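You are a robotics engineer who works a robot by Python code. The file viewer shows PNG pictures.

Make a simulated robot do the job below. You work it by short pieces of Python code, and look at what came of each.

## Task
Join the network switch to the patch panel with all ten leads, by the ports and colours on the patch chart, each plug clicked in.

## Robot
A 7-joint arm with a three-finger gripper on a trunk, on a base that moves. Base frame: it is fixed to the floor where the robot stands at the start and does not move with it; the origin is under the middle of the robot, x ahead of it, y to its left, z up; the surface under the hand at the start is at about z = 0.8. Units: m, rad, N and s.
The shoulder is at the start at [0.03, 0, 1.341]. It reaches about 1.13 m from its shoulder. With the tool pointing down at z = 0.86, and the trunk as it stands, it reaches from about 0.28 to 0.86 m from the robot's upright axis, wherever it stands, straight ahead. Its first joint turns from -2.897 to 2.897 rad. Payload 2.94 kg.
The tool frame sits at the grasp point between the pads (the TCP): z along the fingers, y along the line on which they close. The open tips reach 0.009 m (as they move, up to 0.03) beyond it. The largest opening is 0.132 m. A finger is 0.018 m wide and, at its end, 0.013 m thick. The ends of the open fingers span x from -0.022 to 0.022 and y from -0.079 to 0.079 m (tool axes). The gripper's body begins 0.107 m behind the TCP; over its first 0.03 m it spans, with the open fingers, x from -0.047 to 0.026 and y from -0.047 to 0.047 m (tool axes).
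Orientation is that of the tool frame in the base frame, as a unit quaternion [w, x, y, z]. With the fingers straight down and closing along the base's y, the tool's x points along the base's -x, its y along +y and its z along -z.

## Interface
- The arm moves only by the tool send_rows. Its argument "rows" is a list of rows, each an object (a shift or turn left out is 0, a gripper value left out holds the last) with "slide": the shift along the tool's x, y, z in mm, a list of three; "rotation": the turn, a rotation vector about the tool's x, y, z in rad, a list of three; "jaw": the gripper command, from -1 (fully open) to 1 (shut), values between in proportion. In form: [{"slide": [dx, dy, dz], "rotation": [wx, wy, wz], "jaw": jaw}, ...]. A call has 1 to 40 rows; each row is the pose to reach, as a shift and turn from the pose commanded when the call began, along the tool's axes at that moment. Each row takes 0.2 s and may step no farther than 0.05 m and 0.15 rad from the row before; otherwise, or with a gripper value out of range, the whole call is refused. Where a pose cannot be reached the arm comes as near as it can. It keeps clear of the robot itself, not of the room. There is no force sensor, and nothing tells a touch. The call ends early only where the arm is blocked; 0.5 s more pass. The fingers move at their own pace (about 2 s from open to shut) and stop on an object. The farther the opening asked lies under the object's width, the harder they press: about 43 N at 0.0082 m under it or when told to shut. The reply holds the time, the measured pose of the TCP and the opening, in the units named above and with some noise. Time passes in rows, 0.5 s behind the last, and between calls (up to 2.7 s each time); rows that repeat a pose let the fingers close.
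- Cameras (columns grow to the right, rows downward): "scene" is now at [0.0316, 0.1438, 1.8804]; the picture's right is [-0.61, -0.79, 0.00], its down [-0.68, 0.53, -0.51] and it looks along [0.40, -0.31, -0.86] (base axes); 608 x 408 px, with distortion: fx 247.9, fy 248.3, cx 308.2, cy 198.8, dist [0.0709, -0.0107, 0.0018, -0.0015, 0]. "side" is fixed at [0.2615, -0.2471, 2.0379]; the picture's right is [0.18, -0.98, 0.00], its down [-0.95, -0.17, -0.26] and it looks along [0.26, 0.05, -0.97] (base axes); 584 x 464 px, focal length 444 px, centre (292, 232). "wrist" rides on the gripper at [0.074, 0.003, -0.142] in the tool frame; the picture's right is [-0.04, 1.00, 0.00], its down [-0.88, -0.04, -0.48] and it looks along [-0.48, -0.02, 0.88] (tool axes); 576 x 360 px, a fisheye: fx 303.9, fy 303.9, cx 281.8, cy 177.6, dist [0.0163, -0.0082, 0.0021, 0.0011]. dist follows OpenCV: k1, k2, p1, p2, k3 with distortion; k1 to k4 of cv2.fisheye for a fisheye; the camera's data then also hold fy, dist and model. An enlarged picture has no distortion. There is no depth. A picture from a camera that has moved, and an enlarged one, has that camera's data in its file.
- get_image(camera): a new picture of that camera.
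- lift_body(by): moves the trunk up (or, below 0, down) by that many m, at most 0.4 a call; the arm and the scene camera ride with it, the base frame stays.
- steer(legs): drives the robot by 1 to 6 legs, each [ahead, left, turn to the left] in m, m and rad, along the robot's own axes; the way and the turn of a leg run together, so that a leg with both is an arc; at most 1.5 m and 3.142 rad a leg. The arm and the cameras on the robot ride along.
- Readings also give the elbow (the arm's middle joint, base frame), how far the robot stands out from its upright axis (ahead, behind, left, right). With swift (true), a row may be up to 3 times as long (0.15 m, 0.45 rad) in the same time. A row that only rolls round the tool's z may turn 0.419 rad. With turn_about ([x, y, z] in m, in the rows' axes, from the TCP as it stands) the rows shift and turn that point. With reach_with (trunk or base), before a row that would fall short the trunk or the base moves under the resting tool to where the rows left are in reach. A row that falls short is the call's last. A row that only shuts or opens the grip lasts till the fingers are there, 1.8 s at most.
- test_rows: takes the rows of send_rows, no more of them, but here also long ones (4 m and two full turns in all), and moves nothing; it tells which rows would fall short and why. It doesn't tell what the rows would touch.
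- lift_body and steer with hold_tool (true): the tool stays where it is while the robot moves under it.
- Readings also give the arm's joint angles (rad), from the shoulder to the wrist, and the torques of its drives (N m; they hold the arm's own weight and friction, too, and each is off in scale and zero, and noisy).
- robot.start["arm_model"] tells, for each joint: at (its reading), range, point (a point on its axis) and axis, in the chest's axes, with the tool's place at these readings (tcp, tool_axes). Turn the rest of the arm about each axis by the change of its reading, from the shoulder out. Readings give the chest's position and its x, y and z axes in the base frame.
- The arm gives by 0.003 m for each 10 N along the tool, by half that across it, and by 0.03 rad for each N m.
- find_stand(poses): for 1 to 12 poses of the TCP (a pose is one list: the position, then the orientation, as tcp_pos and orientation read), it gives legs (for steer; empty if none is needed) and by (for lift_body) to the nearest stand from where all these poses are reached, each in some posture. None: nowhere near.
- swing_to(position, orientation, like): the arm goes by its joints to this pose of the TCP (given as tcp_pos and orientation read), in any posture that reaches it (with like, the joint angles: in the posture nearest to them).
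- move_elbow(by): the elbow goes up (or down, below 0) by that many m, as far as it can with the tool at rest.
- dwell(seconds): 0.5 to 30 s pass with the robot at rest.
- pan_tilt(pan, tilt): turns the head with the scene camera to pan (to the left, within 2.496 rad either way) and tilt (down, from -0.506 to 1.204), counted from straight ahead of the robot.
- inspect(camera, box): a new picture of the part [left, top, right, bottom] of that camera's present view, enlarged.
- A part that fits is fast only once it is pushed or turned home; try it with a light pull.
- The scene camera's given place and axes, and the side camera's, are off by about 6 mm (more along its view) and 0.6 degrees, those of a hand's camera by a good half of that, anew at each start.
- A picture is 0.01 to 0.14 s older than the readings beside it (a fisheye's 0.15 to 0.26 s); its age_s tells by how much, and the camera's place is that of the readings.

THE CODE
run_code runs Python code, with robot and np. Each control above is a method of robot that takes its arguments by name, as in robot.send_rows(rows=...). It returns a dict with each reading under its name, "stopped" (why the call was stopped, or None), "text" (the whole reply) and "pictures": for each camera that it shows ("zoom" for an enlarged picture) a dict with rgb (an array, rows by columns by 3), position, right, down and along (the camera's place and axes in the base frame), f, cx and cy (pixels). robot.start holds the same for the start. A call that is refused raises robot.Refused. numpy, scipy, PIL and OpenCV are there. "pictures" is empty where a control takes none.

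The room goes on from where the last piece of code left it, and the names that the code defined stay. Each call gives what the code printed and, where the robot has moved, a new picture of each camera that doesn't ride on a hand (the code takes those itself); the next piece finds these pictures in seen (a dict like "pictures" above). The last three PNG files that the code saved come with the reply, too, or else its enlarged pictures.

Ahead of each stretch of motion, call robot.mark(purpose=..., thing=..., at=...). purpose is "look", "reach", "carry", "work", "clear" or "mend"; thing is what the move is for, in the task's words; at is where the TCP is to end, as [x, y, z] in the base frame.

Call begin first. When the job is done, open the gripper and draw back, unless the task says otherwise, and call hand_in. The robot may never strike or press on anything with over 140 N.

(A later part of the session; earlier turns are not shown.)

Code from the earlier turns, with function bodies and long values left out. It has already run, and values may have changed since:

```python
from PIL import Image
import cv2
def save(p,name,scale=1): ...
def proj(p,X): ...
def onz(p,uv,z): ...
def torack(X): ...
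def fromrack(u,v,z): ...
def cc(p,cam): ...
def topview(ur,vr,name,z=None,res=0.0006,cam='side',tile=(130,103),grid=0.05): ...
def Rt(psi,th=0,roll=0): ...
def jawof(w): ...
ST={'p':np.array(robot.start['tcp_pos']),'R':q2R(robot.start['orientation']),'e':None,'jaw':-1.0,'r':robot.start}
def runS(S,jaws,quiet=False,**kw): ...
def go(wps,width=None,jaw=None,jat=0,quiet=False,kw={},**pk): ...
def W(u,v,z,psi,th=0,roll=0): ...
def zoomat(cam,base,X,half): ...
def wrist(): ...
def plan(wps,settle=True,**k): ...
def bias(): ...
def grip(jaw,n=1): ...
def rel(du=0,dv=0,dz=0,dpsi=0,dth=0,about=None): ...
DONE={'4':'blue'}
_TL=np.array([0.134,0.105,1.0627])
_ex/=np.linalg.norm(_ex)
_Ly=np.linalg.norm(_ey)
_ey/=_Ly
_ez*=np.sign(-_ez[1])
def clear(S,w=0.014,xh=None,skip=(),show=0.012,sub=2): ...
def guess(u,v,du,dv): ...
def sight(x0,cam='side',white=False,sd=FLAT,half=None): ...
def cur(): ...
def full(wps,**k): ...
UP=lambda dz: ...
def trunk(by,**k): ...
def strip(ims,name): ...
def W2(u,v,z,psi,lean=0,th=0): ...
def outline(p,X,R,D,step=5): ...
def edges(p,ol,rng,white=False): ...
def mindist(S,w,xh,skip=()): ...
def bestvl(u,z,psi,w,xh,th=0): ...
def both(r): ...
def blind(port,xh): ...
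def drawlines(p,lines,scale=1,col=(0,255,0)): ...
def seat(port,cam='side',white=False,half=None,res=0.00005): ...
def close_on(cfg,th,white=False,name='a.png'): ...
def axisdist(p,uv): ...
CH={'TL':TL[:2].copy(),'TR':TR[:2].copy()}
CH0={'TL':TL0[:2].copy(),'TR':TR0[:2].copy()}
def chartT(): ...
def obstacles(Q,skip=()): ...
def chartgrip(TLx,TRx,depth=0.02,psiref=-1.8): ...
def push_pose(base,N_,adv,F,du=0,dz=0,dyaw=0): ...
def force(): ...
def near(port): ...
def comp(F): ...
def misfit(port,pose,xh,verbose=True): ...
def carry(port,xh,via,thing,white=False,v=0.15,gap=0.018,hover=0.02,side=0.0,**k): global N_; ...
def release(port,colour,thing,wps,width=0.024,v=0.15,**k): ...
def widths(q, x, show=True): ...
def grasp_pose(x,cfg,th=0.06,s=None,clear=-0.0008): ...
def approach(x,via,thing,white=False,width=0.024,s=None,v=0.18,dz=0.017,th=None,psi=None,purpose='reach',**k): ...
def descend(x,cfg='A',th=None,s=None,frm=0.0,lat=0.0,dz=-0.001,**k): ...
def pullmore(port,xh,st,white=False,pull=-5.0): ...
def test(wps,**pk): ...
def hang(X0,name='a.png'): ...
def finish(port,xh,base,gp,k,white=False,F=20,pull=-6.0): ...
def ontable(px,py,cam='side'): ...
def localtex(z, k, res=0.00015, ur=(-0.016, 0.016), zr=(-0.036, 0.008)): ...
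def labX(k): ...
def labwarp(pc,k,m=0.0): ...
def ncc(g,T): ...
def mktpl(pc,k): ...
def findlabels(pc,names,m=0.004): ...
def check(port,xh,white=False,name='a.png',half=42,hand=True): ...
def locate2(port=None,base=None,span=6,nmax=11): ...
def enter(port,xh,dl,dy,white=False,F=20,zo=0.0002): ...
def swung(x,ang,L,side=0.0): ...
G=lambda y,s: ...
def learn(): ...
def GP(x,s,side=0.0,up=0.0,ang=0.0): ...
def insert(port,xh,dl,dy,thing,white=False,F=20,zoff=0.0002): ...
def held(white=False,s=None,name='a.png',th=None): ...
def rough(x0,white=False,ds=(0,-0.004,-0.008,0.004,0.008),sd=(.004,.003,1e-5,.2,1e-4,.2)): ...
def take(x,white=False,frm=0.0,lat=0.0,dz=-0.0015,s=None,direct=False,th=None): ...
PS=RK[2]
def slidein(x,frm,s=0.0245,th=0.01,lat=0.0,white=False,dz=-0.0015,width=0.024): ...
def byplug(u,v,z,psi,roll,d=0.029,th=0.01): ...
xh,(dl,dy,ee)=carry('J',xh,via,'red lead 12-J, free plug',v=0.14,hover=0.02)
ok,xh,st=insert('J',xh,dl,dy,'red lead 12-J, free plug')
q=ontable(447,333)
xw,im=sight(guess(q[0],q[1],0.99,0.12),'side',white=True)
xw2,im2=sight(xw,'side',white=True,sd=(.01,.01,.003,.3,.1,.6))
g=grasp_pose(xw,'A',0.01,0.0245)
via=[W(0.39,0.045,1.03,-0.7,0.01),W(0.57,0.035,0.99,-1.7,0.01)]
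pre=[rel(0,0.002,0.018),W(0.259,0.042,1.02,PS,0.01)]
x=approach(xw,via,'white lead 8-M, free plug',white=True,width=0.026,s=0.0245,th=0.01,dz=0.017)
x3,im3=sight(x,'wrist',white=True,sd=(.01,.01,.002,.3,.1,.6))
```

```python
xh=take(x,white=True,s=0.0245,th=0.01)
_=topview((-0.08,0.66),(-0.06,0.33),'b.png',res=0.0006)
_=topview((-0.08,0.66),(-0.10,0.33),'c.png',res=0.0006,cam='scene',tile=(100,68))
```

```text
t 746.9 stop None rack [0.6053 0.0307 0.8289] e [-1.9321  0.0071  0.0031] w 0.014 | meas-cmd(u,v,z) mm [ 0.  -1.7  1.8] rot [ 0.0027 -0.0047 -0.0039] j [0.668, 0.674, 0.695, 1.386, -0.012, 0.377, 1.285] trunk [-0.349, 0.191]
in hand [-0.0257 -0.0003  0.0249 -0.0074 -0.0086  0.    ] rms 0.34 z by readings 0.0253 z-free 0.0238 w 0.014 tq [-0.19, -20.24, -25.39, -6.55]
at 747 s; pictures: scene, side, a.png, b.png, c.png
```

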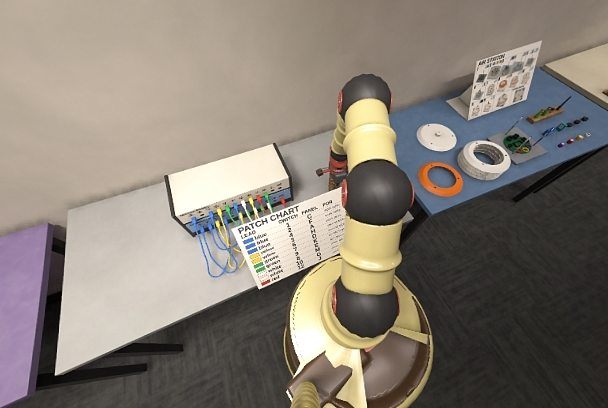

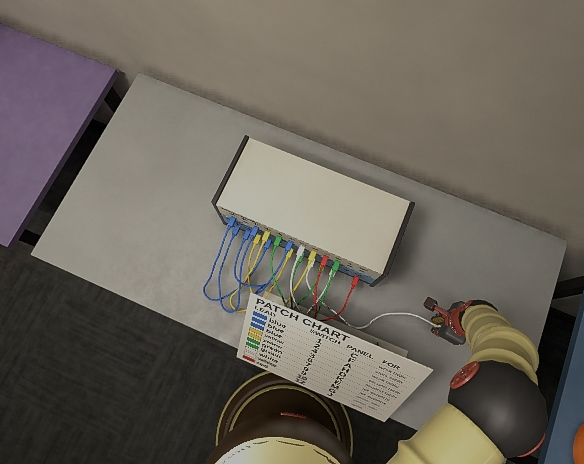

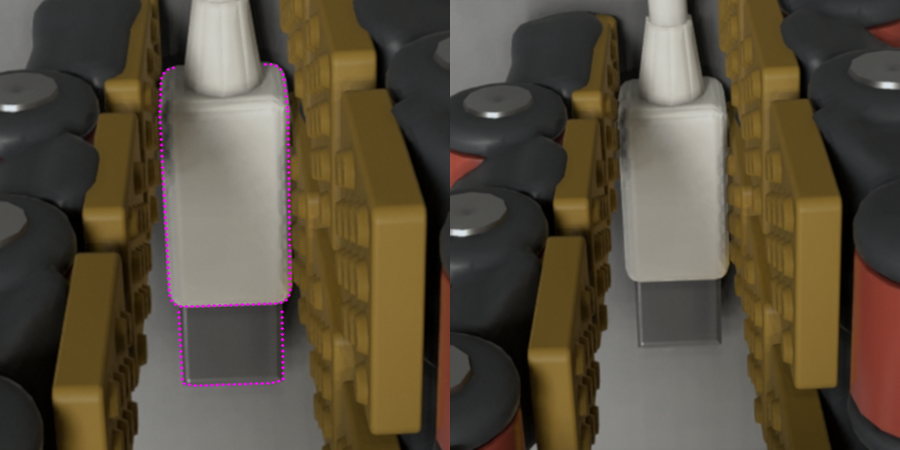

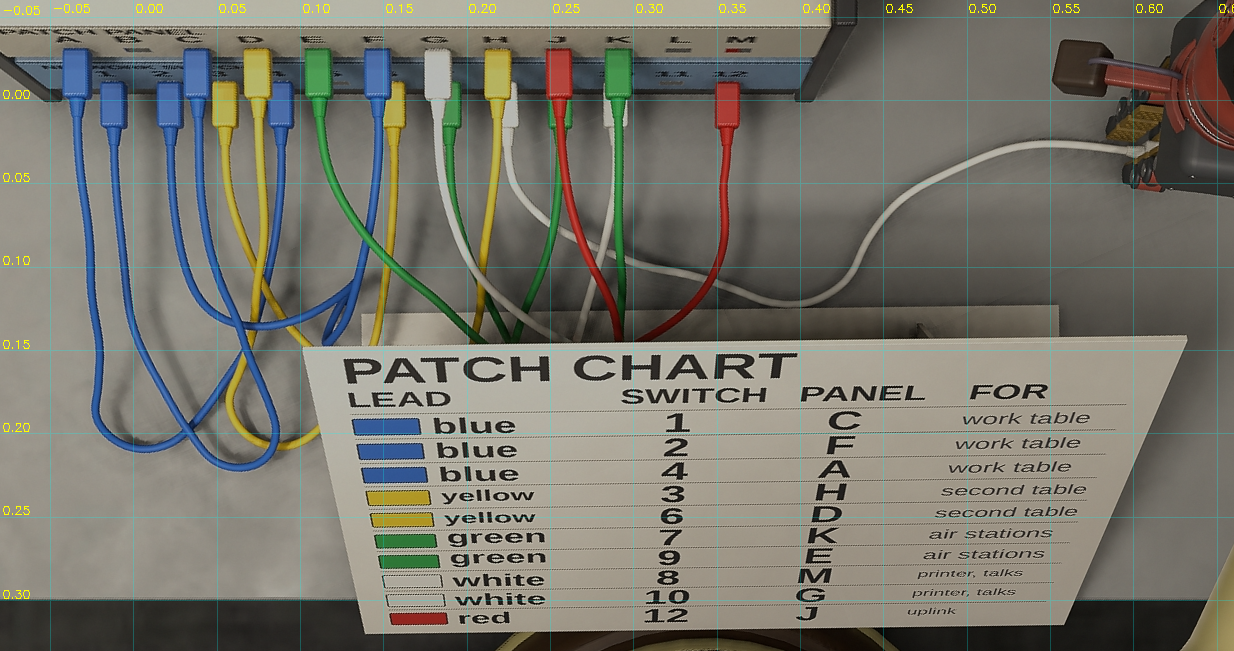

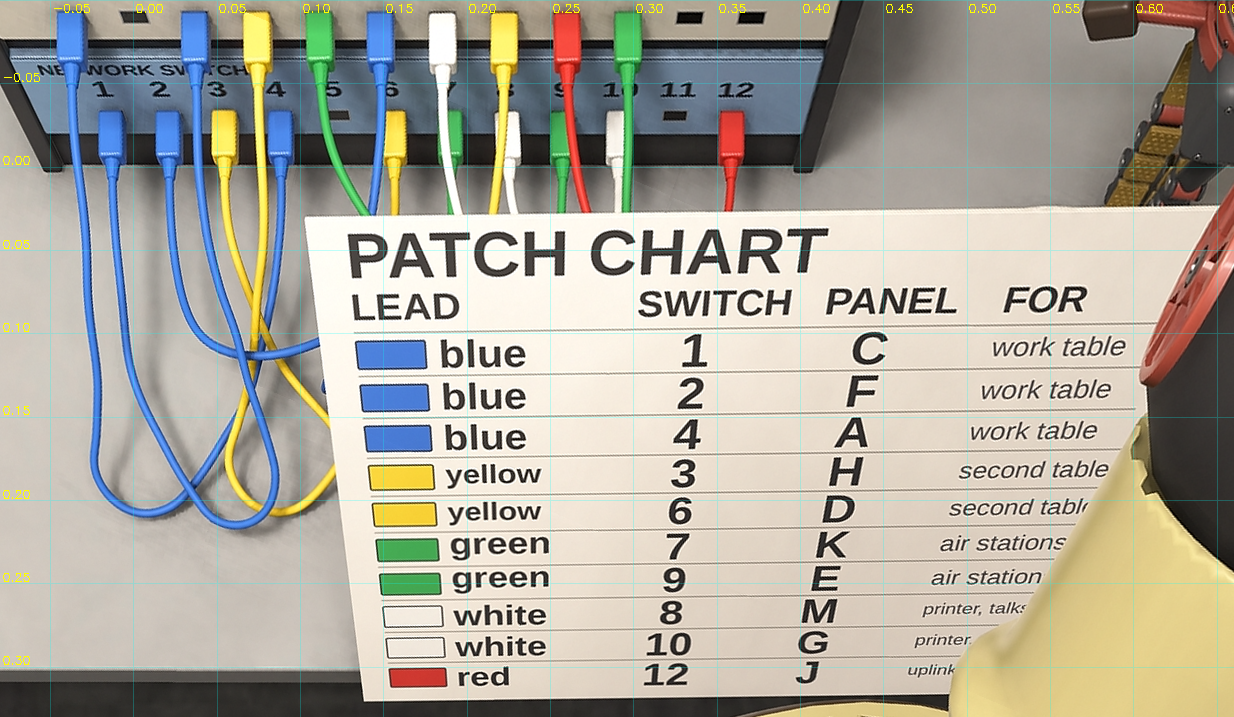

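```python
via=[W(0.598,0.03,0.89,-1.85,0.01),W(0.535,0.035,1.02,-1.3,0.01),W(0.44,0.045,1.085,-0.65,0.01),W(0.362,0.053,1.05,-0.28,0.01),W(0.353,0.053,1.01,PS,0.01)]
print(test(via))
xh,(dl,dy,ee)=carry('M',xh,via,'white lead 8-M, free plug',white=True,v=0.13,hover=0.014)
```

```text
every row is in reach
True
clear: plug-rack 6.0@1.00
t 752.2 stop None rack [0.3516 0.0434 0.9649] e [-0.2296  0.0097  0.004 ] w 0.014 | meas-cmd(u,v,z) mm [-0.2 -1.3  0.6] rot [ 0.0037 -0.002  -0.0015] j [0.209, 0.298, 0.698, 1.684, 0.01, 0.447, 0.019] trunk [-0.349, 0.191]
marks j' h' g' f' rms 0.2 d [ 1.1 -0.2 -0.7 -0.  -0.6  0.5] | hand [-0.0257 -0.0005  0.0249 -0.0259] F -0.2 w 0.014
nose vs M (u,v,z) mm [-1.05  5.98 -0.81] seat 6.47 yaw -0.019 pitch 0.001 roll 0.005
at 752 s; pictures: scene, side, w.png, a.png
```

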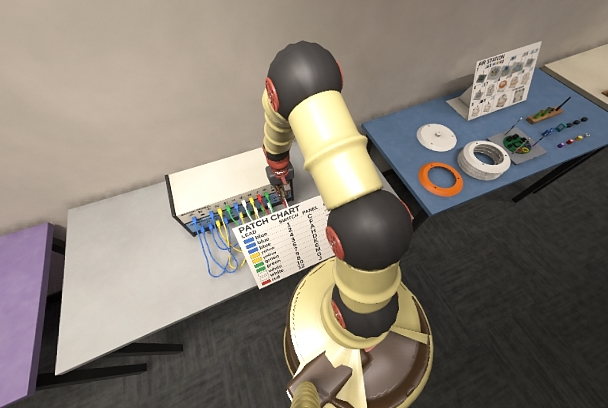

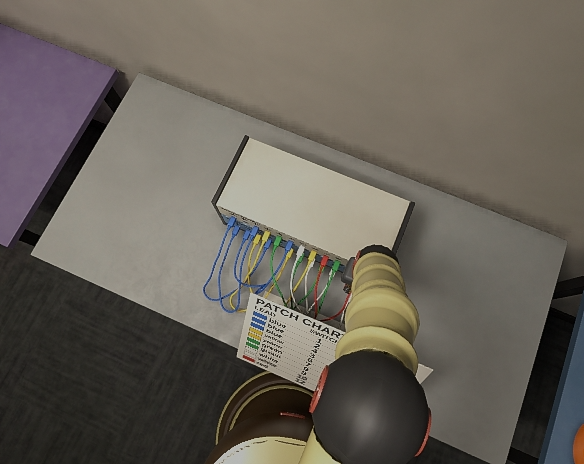

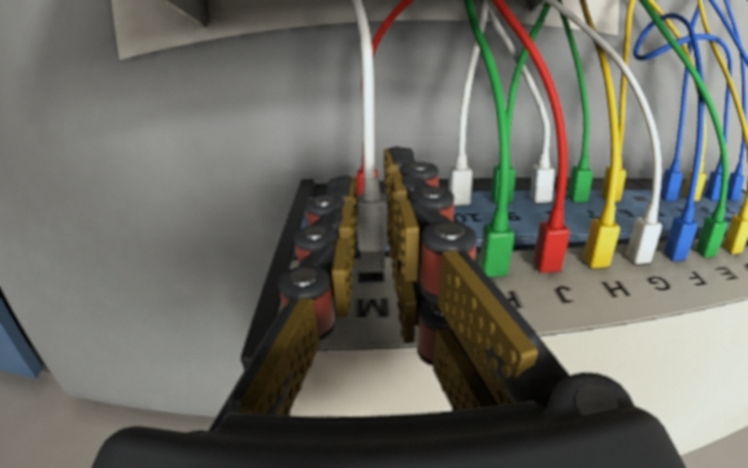

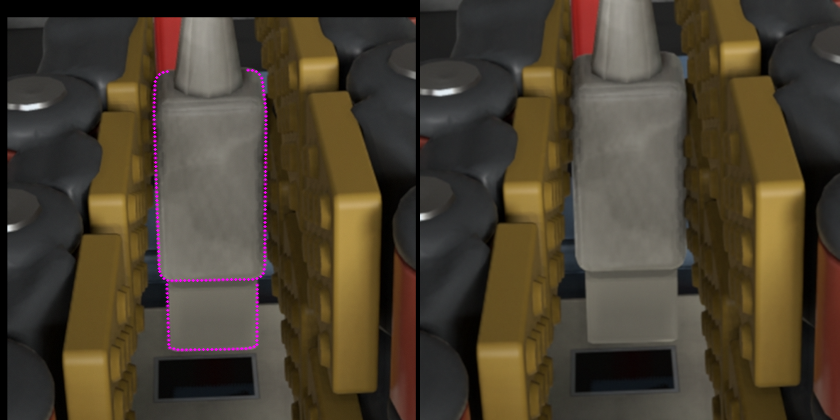

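```python
ok,xh,st=insert('M',xh,dl,dy,'white lead 8-M, free plug',white=True)
print(ok)
```

```text
marks 10' j' h' g' f' rms 0.2 d [ 2.   0.7 -1.  -0.4  3.8 -4.3] | hand [-0.0257 -0.0005  0.0249 -0.0246] F -0.3 w 0.014
nose vs M (u,v,z) mm [-0.2   2.81 -1.06] seat 3.45 yaw -0.004 pitch -0.003 roll 0.003
marks 10' j' h' g' f' rms 0.3 d [ 0.5  0.9 -0.1 -0.1  1.3 -0.3] | hand [-0.0257 -0.0005  0.0249 -0.0248] F -0.4 w 0.014
nose vs M (u,v,z) mm [ 0.91  1.62 -0.31] seat 1.80 yaw 0.001 pitch -0.003 roll 0.003
marks 10' j' h' g' f' rms 0.2 d [ 0.4 -0.4 -0.9 -1.3  2.2 -0.6] | hand [-0.0257 -0.0005  0.0249 -0.0248] F -0.6 w 0.014
nose vs M (u,v,z) mm [0.51 1.73 0.54] seat 1.40 yaw 0.001 pitch -0.003 roll 0.002
marks m' 10' j' h' g' f' rms 0.4 d [ 0.2 -0.6 -0.1 -1.1  1.1 -0. ] | hand [-0.0257 -0.0005  0.0249 -0.0264] F 1.6 w 0.014
nose vs M (u,v,z) mm [ 0.02 -3.7   1.16] seat -4.40 yaw -0.002 pitch -0.002 roll 0.002
marks k' 10' j' h' g' f' rms 0.4 d [ 0.2 -0.1 -0.9 -0.6  0.2  2.2] | hand [-0.0257 -0.0008  0.0249 -0.0431] F 18.8 w 0.014
nose vs M (u,v,z) mm [  0.33 -11.63   0.69] seat -12.04 yaw -0.014 pitch -0.002 roll -0.004
marks k' 10' j' h' g' f' rms 0.3 d [ 0.4  0.3 -0.7 -4.1  3.2  1.2] | hand [-0.0257 -0.0008  0.0249 -0.0439] F -1.9 w 0.014
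nose vs M (u,v,z) mm [  0.34 -11.58   0.51] seat -11.89 yaw -0.018 pitch -0.009 roll -0.005
HELD pull -6.0
True
at 759 s; pictures: scene, side, a.png, b.png
```

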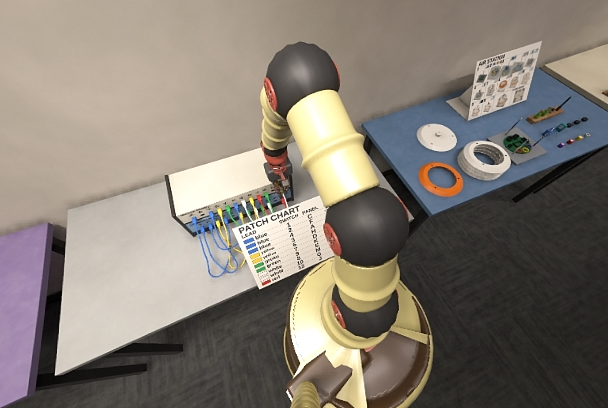

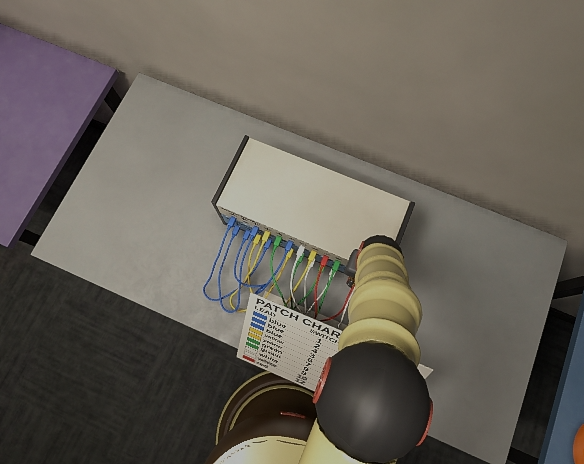

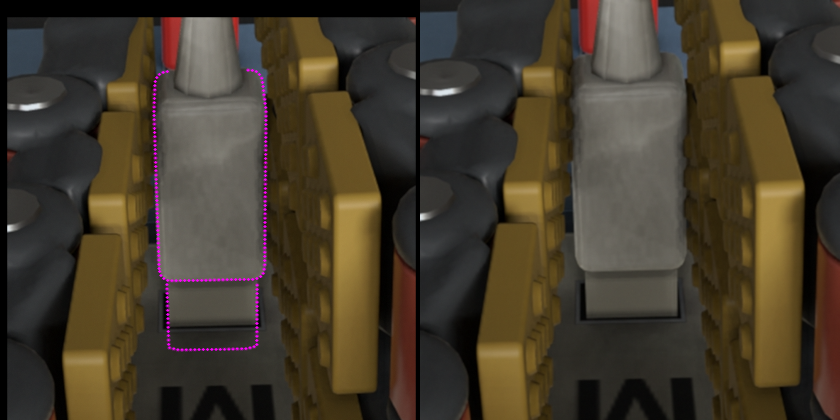

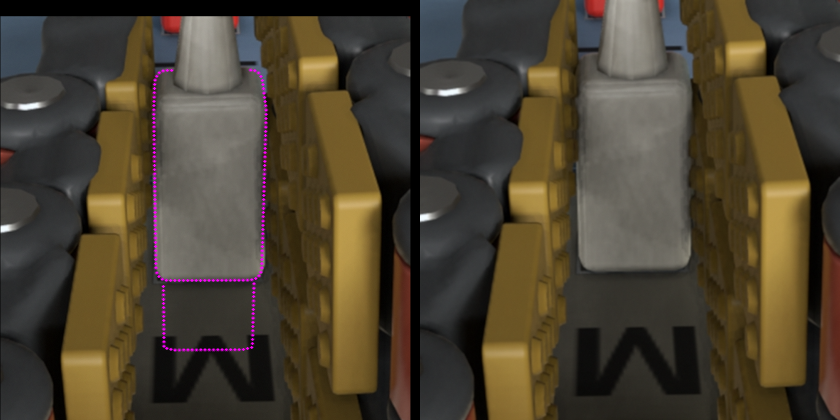

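```python
print('CH',CH,'CH0',CH0,_TL,_ex,_ey,_ez,_Ly)
print(list(robot.start['pictures'].keys()))
base=robot.get_image(camera='side')['pictures']['side']
s0=robot.start['pictures']['side']['rgb']
A=np.hstack([cv2.resize(s0[260:440,220:450].astype(np.uint8),None,fx=3,fy=3,interpolation=cv2.INTER_CUBIC),cv2.resize(base['rgb'][260:440,220:450].astype(np.uint8),None,fx=3,fy=3,interpolation=cv2.INTER_CUBIC)])
Image.fromarray(A).save('a.png')
```

```text
CH {'TL': array([0.137, 0.171]), 'TR': array([0.557, 0.167])} CH0 {'TL': array([0.1341, 0.1053]), 'TR': array([0.5535, 0.0861])} [0.134  0.105  1.0627] [ 0.9989 -0.0461  0.    ] [ 0.023   0.4982 -0.8667] [-0.04   -0.8658 -0.4987] 0.3030862731734666
['scene', 'wrist', 'side']
at 759 s; pictures: a.png
```

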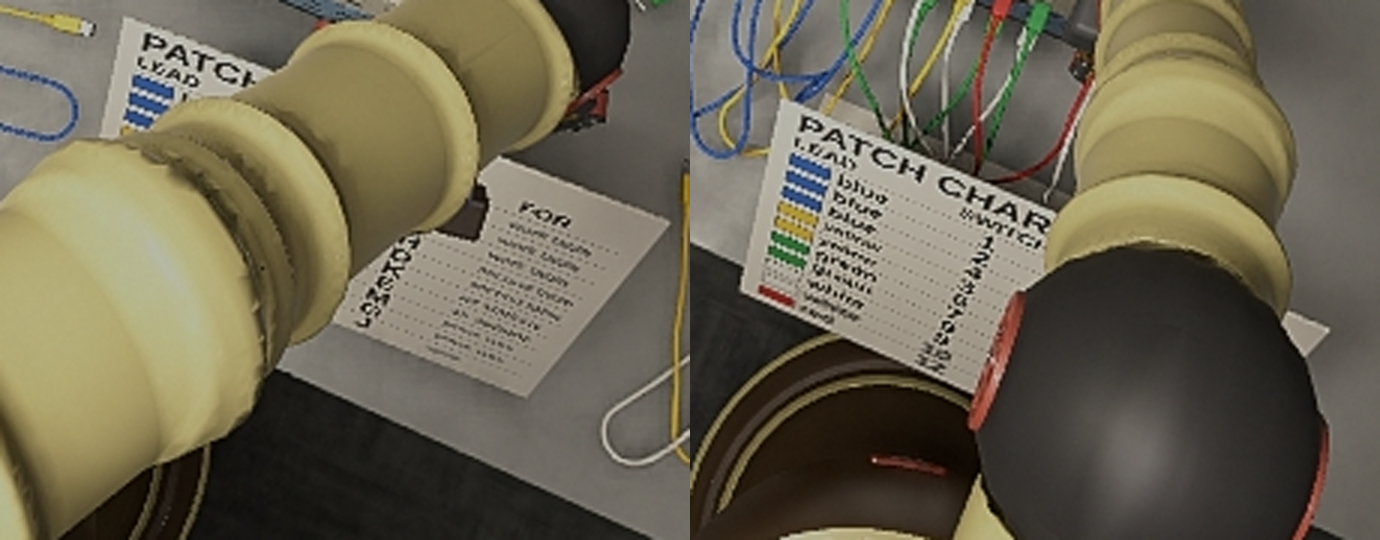

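```python
pb=cc(base,'side')
def cz(px): return torack(onz(pb,np.array(px)-0.33,1.0625))[:2]
print('start',cz([260.7,265.7]),cz([443,334])); TLn,TRn=cz([250.3,292.7]),cz([433,369.7]); print('now',TLn,TRn)
gc=chartgrip(CH['TL'],CH['TR']); g0=chartgrip(CH0['TL'],CH0['TR']); print(torack(gc[:3]),gc[3:],torack(g0[:3]),g0[3:])
Rg=Rt(*gc[3:]); pre=gc.copy(); pre[:3]-=Rg[:,2]*0.05
print(torack(pre[:3]))
wps=[rel(0,0.002,0.018),W(0.355,0.04,1.03,PS,0.01),W(0.36,0.06,1.13,-0.8,0.0,-0.15),pre,gc]
print(test(wps)); c=clear(full(wps)[1:],0.03,skip=('M',),show=0.03)
print(test(wps+[g0]))
c=clear(np.array([g0]),0.003,show=0.1)
```

```text
start [0.1311 0.1046] [0.5516 0.0846]
now [0.1351 0.1685] [0.5555 0.1627]
[0.3469 0.1629 1.0704] [-1.7968 -0.     -0.5218] [0.3435 0.0896 1.0704] [-1.7608 -0.     -0.5218]
[0.3467 0.138  1.1138]
every row is in reach
True
clear: finger-rack 8.3@0.00, finger-chart 13.1@0.94, finger-plugs 26.5@0.00
every row is in reach
True
clear: finger-chart 49.6@0.00, finger-rack 94.5@0.00
at 759 s; pictures: scene, side
```

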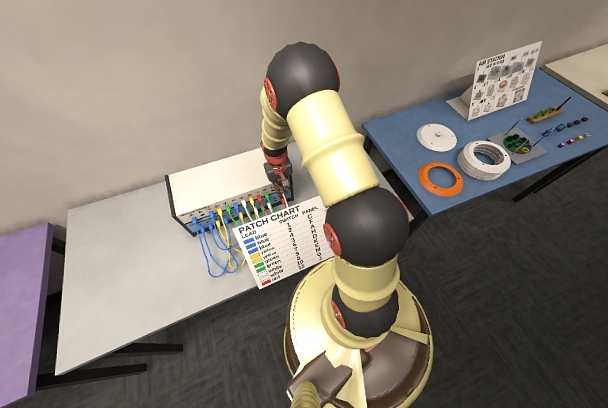

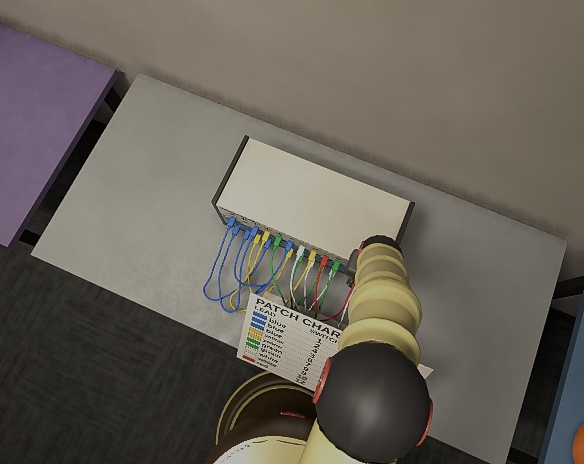

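```python
CH={'TL':np.array([0.138,0.170]),'TR':np.array([0.5575,0.165])}
gc=chartgrip(CH['TL'],CH['TR']); Rg=Rt(*gc[3:]); pre=gc.copy(); pre[:3]-=Rg[:,2]*0.035
pre2=gc.copy(); pre2[:3]-=Rg[:,2]*0.065
release('M','white','white lead 8-M',[W(0.355,0.04,1.03,PS,0.01)],width=0.036)
wps=[W(0.357,0.065,1.115,-0.9,0.0,-0.18),pre2,pre]; c=clear(full(wps)[1:],0.036,show=0.03)
robot.mark(purpose='reach',thing='patch chart',at=[float(v) for v in gc[:3]])
r=go(wps,v=0.13,rad=0.02)
p=wrist(); save(p,'w.png',1.6)
```

```text
clear: finger-rack 8.2@0.00
t 759.7 stop None rack [0.3507 0.0292 0.9667] e [-0.2101  0.0019 -0.0017] w 0.0197 | meas-cmd(u,v,z) mm [-1.6 -0.9 -0.2] rot [-0.0018 -0.0008 -0.0037] j [0.208, 0.325, 0.682, 1.648, 0.0, 0.48, 0.01] trunk [-0.349, 0.191]
t 761.1 stop None rack [0.3549 0.0383 1.03  ] e [-0.2344  0.0077 -0.0018] w 0.0356 | meas-cmd(u,v,z) mm [-0.1 -1.7 -0. ] rot [-0.0012  0.0026  0.0012] j [0.213, 0.206, 0.641, 1.714, -0.002, 0.569, 0.031] trunk [-0.349, 0.191]
clear: finger-rack 21.3@0.00, finger-chart 21.7@1.00
t 765.0 stop None rack [0.3479 0.1427 1.1009] e [-1.7908 -0.0027 -0.5211] w 0.0356 | meas-cmd(u,v,z) mm [ 0.5 -1.2  0.2] rot [ 0.0021 -0.0012  0.0023] j [0.201, 0.239, 0.553, 1.669, 0.019, 1.197, 1.587] trunk [-0.349, 0.191]
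at 765 s; pictures: scene, side, w.png
```

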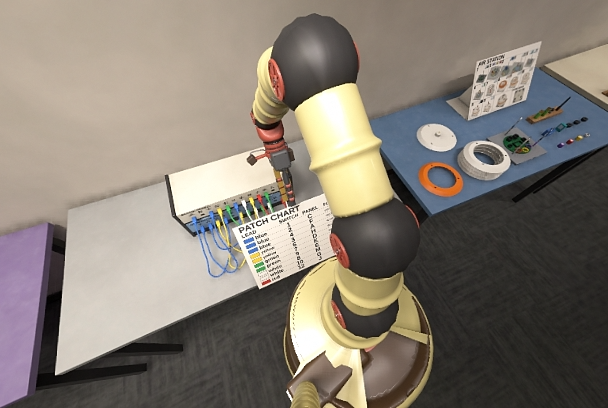

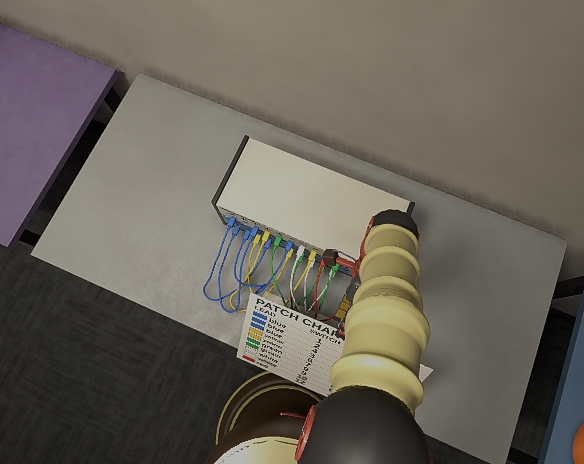

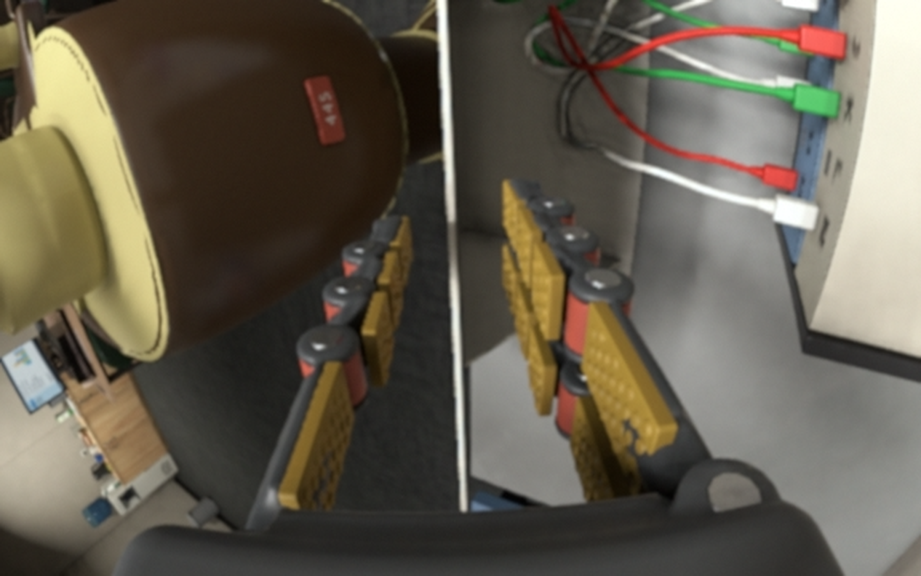

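```python
b=bias(); b[3:]=0
g1=gc.copy(); g1[:3]-=Rg[:,1]*0.001; g1=g1-b
S=plan([g1],v=0.06); r=runS(np.vstack([S,S[-1:]]),[ST['jaw']]*len(S)+[1.0])
save(wrist(),'a.png',1.3); print(ST['r']['joint torques'])
T1={'TL':np.array([0.137,0.119]),'TR':np.array([0.5565,0.104])}
g2=chartgrip(T1['TL'],T1['TR']); g2[:3]-=Rg[:,1]*0.001; g2=g2-b
robot.mark(purpose='carry',thing='patch chart (back to its place)',at=[float(v) for v in g2[:3]])
r=go([g1*0.92+g2*0.08+UP(0.0015),g1*0.06+g2*0.94+UP(0.0015),g2],v=0.035,rad=0.003)
save(wrist(),'w.png',1.6); print(ST['r']['joint torques'])
```

```text
t 767.9 stop None rack [0.3469 0.164  1.0702] e [-1.791  -0.0021 -0.5246] w 0.003 | meas-cmd(u,v,z) mm [-0.3  0.6 -0.5] rot [0.0024 0.0023 0.0024] j [0.197, 0.239, 0.595, 1.709, 0.021, 1.119, 1.587] trunk [-0.349, 0.191]
[-0.22, -15.61, -26.22, -8.89, 0.03, 1.17, -0.18]
t 770.4 stop None rack [0.3447 0.1077 1.07  ] e [-1.7693 -0.0017 -0.5252] w 0.003 | meas-cmd(u,v,z) mm [-1.4  0.2 -0.7] rot [0.0021 0.003  0.0004] j [0.194, 0.358, 0.546, 1.564, 0.01, 1.196, 1.578] trunk [-0.349, 0.191]
[0.31, -18.15, -28.76, -11.19, -0.03, 0.53, -0.2]
at 770 s; pictures: scene, side, a.png, w.png
```

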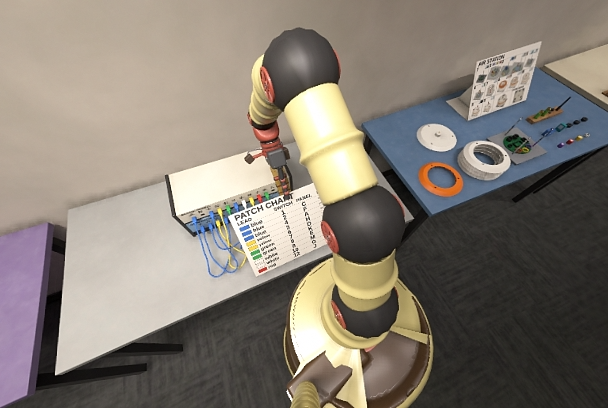

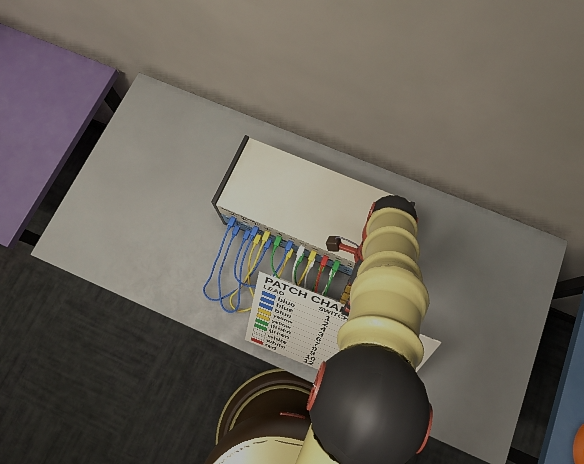

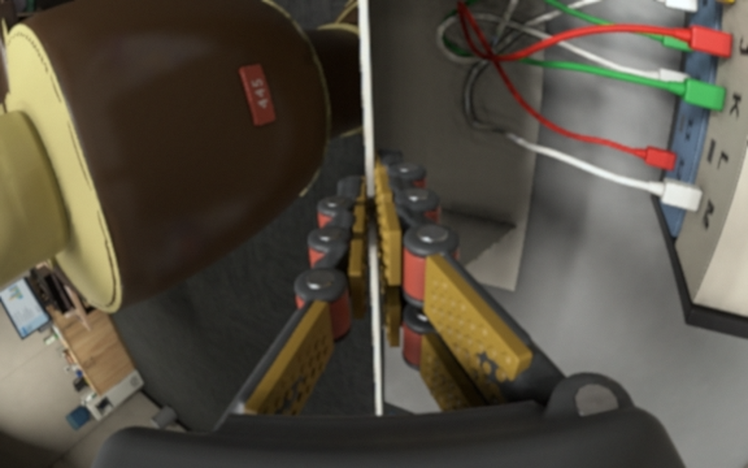

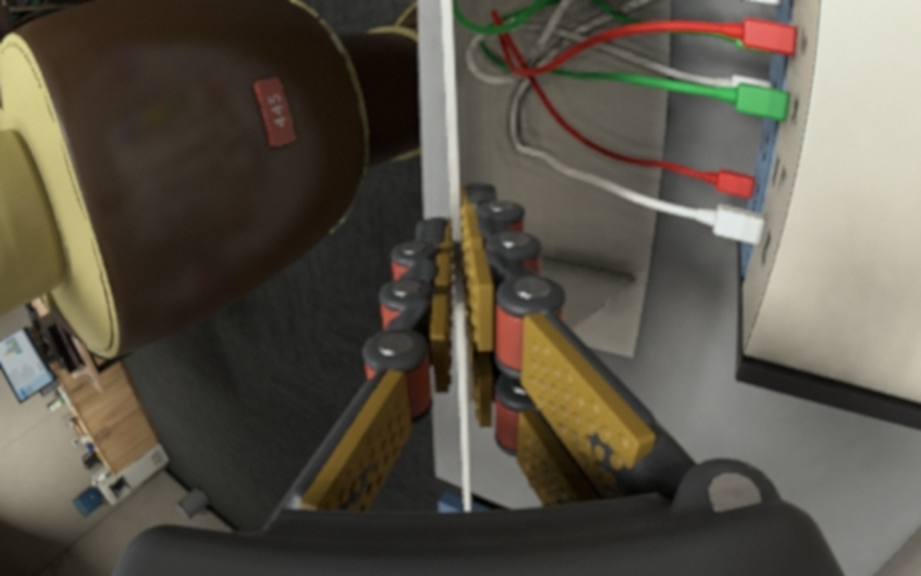

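```python
CH=dict(T1)
endp=W(0.56,-0.0,1.22,-1.75,0.0,-0.1)
robot.mark(purpose='clear',thing='patch chart',at=[float(v) for v in endp[:3]])
grip(jawof(0.04))
save(wrist(),'w.png',1.6)
def corners(pxs):
    b_=robot.get_image(camera='side')['pictures']['side']; out=[];ims=[]
    for X in pxs:
        p=cc(zoomat('side',b_,[fromrack(X[0],X[1],1.0625)],20),'side'); im=p['rgb'].astype(np.uint8).copy(); uv=proj(p,[fromrack(X[0],X[1],1.0625)])[0]; cv2.circle(im,(int(uv[0]),int(uv[1])),4,(255,0,255),1); ims.append(im); out.append(p)
    strip(ims,'a.png'); return out
PC=corners([CH['TL'],CH['TR']])
```

```text
t 771.6 stop None rack [0.3454 0.1065 1.0702] e [-1.7708  0.0031 -0.5186] w 0.04 | meas-cmd(u,v,z) mm [-0.7 -1.  -0.5] rot [-0.0032 -0.0026  0.0013] j [0.192, 0.353, 0.548, 1.567, 0.007, 1.189, 1.581] trunk [-0.349, 0.191]
at 772 s; pictures: scene, side, w.png, a.png
```

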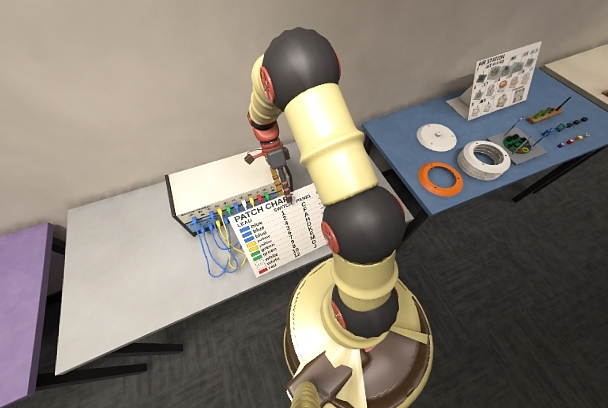

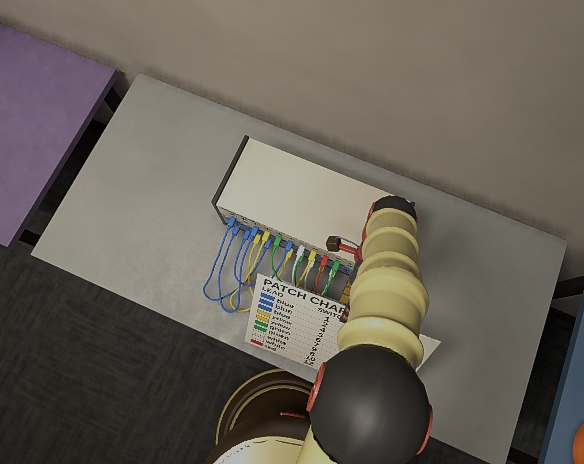

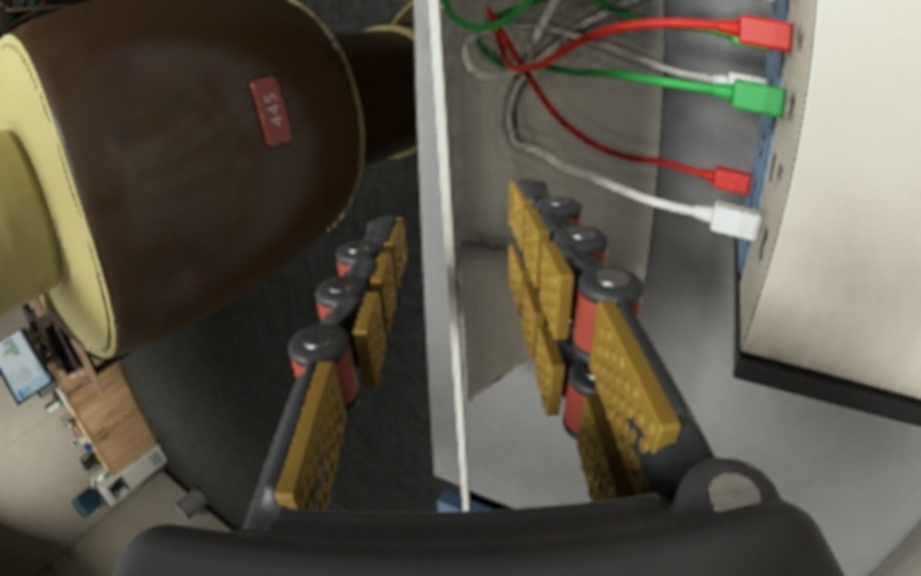

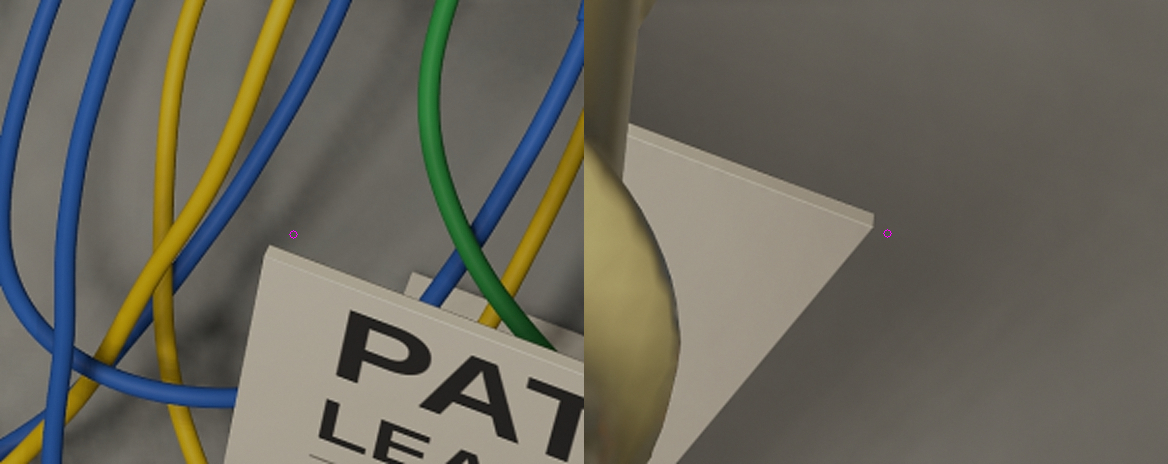

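```python
w1=cur(); w1[:3]-=ST['R'][:,2]*0.055
endp=W(0.60,0.03,1.20,-1.6,0.0,0.0)
wps=[w1,W(0.42,0.05,1.17,-1.72,0,-0.35),endp]
print(test(wps)); c=clear(full(wps)[1:],0.04,show=0.03)
robot.mark(purpose='clear',thing='patch chart',at=[float(v) for v in endp[:3]])
r=go(wps,v=0.14,rad=0.02,width=0.08,jat=5)
_=topview((-0.08,0.66),(-0.08,0.33),'b.png',res=0.0006)
```

```text
every row is in reach
True
clear: finger-chart 16.2@0.00
t 775.8 stop None rack [0.5994 0.0295 1.2004] e [-1.6012 -0.0014 -0.0011] w 0.08 | meas-cmd(u,v,z) mm [-0.6 -0.5  0.4] rot [ 0.0015  0.0011 -0.0012] j [0.661, 0.148, 0.464, 1.552, 0.002, 0.974, 0.946] trunk [-0.349, 0.191]
at 776 s; pictures: scene, side, b.png
```

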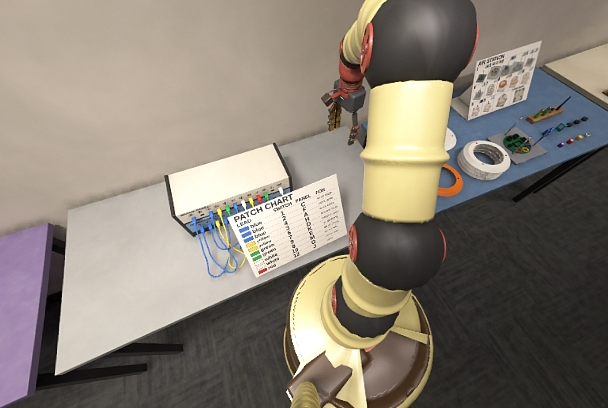

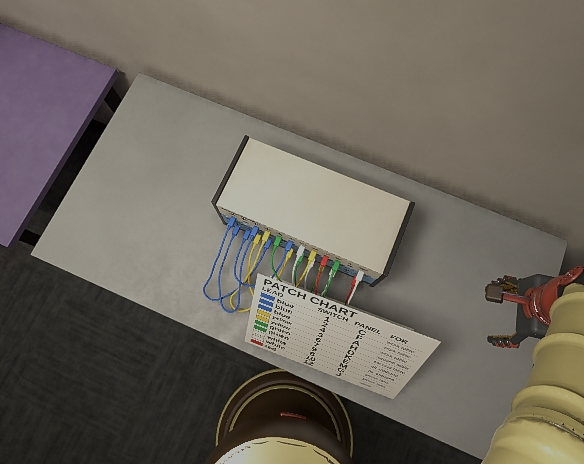

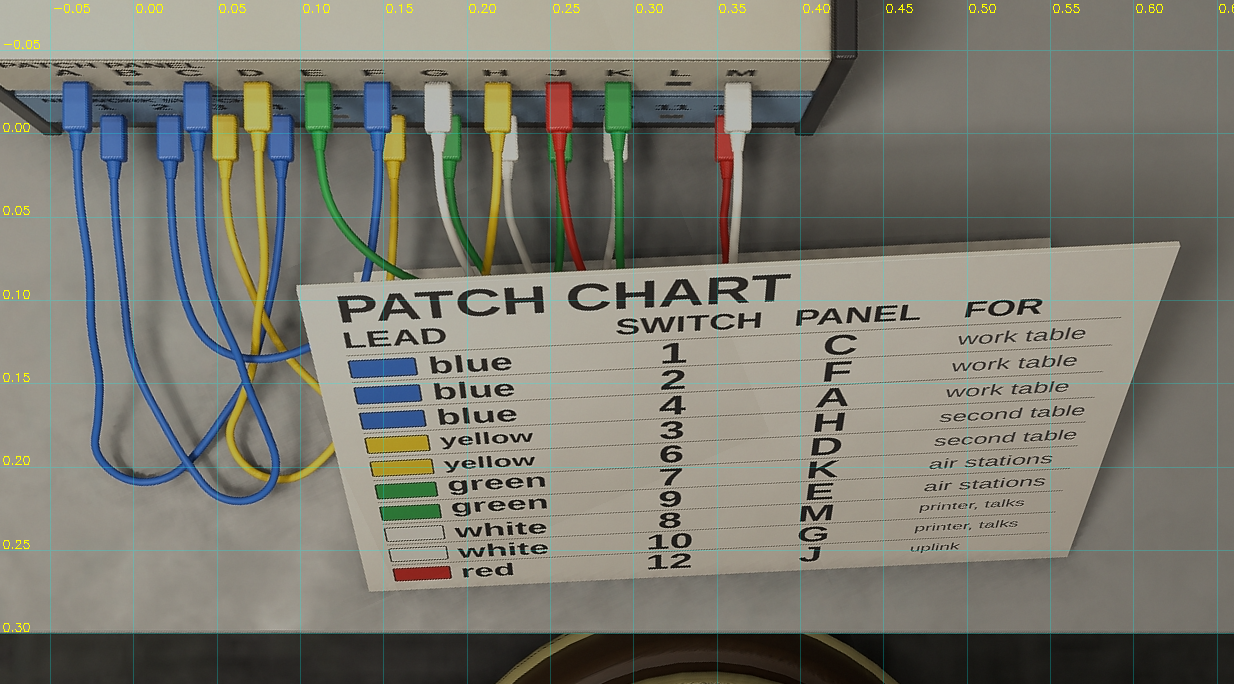

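```python
DONE={str(k):v for k,v in DONE.items()}
ims=[]
for k in list('ACDEFGHJKM')+['1','2','3','4','6','7','8','9','10','12']:
    try: ims.append(cv2.resize(seat(k,'side',white=DONE[k]=='white'),None,fx=0.3,fy=0.3,interpolation=cv2.INTER_AREA))
    except Exception as ex: print(k,'err',ex); ims.append(np.zeros((120,144,3),np.uint8))
Image.fromarray(np.vstack([np.hstack(ims[:10]),np.hstack(ims[10:])]).astype(np.uint8)).save('a.png')
_=topview((-0.05,0.40),(-0.05,0.10),'b.png',res=0.0003,z=0.862,tile=(98,78))
b_=robot.get_image(camera='side')['pictures']['side']; pb=cc(b_,'side')
PC=corners([CH['TL'],CH['TR']]); import shutil; shutil.copy('a.png','c.png')
Image.fromarray(np.vstack([np.hstack(ims[:10]),np.hstack(ims[10:])]).astype(np.uint8)).save('a.png')
```

```text
A side plug front (u,v) mm [-0.3  0.1] rms 0.18
C side plug front (u,v) mm [-0.75  0.28] rms 0.48
D side plug front (u,v) mm [-0.12  0.23] rms 0.10
E side plug front (u,v) mm [0.15 0.15] rms 0.36
F side plug front (u,v) mm [-0.28  0.04] rms 0.23
G side plug front (u,v) mm [-0.24  0.44] rms 0.32
H side plug front (u,v) mm [-0.15  0.42] rms 0.20
J side plug front (u,v) mm [0.15 0.2 ] rms 0.13
K side plug front (u,v) mm [-0.15  0.08] rms 0.15
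M side plug front (u,v) mm [-0.15  0.44] rms 0.23
1 side plug front (u,v) mm [-0.35  0.23] rms 0.11
2 side plug front (u,v) mm [0.15 0.3 ] rms 0.28
3 side plug front (u,v) mm [-0.56  0.06] rms 0.47
4 side plug front (u,v) mm [-0.24  0.23] rms 0.48
6 side plug front (u,v) mm [-0.18  0.09] rms 0.51
7 side plug front (u,v) mm [-0.31 -0.04] rms 0.10
8 side plug front (u,v) mm [-0.13  0.3 ] rms 0.55
9 side plug front (u,v) mm [-0.46 -1.18] rms 0.48
10 side plug front (u,v) mm [ 0.78 -0.67] rms 0.56
12 side plug front (u,v) mm [0.25 0.26] rms 0.10
at 776 s; pictures: b.png, c.png, a.png
```

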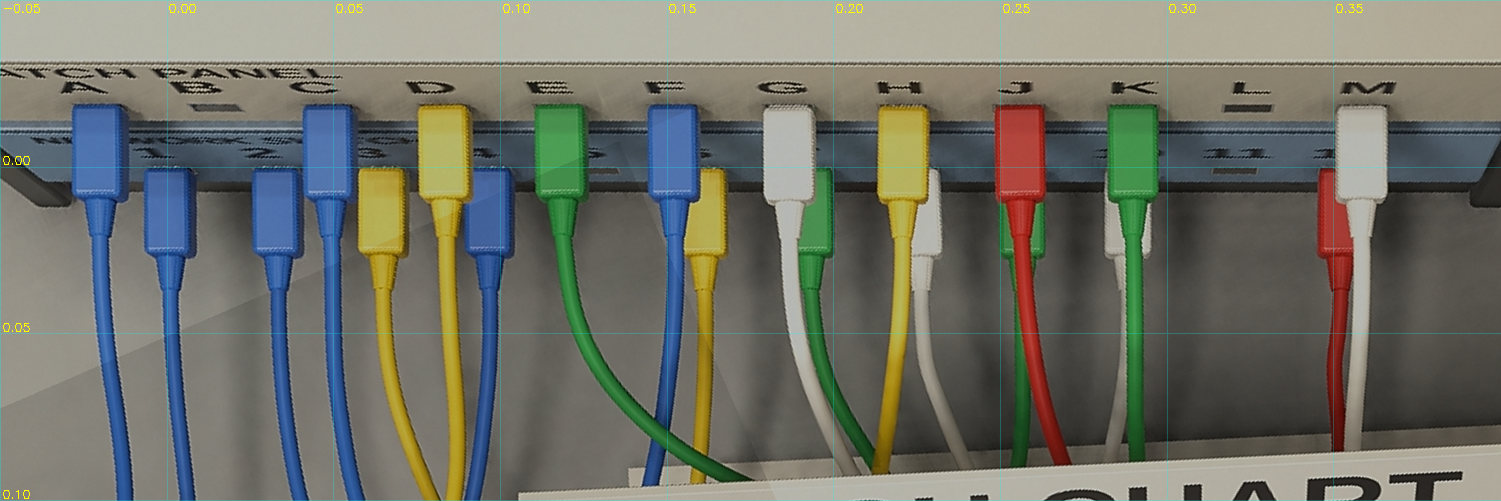

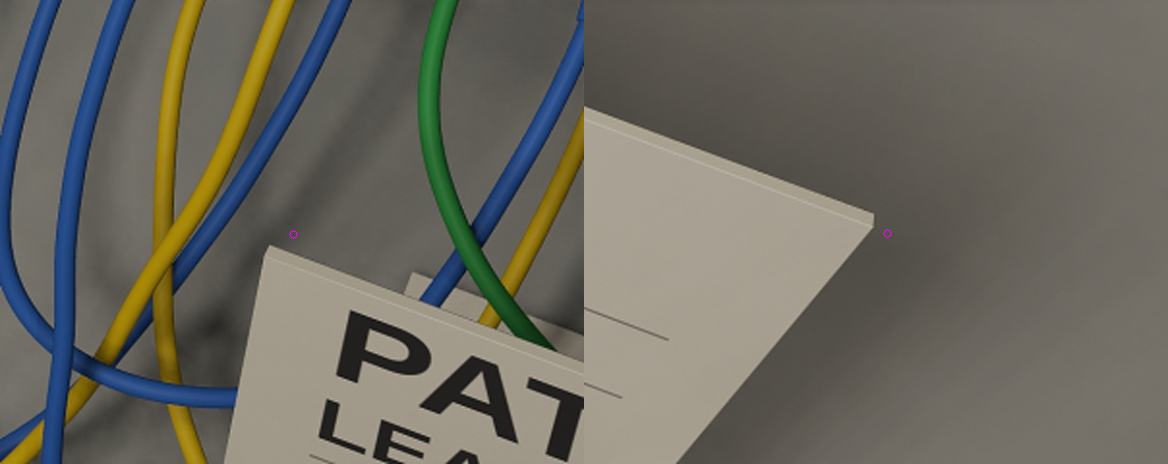

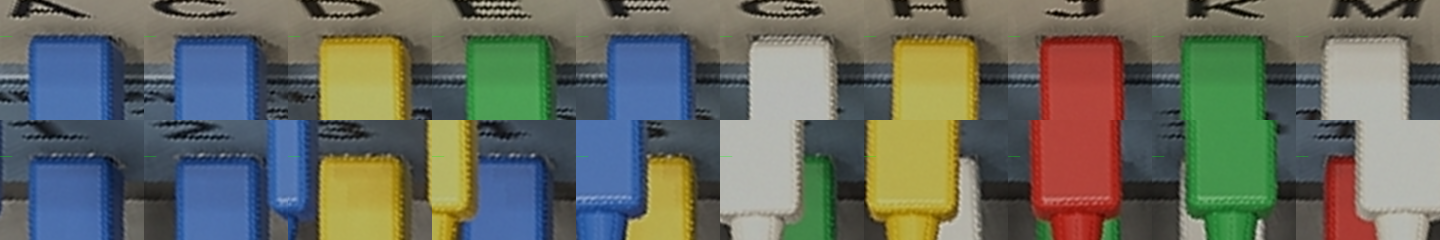

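Request:
hand_in()

```text
Handed in.
```

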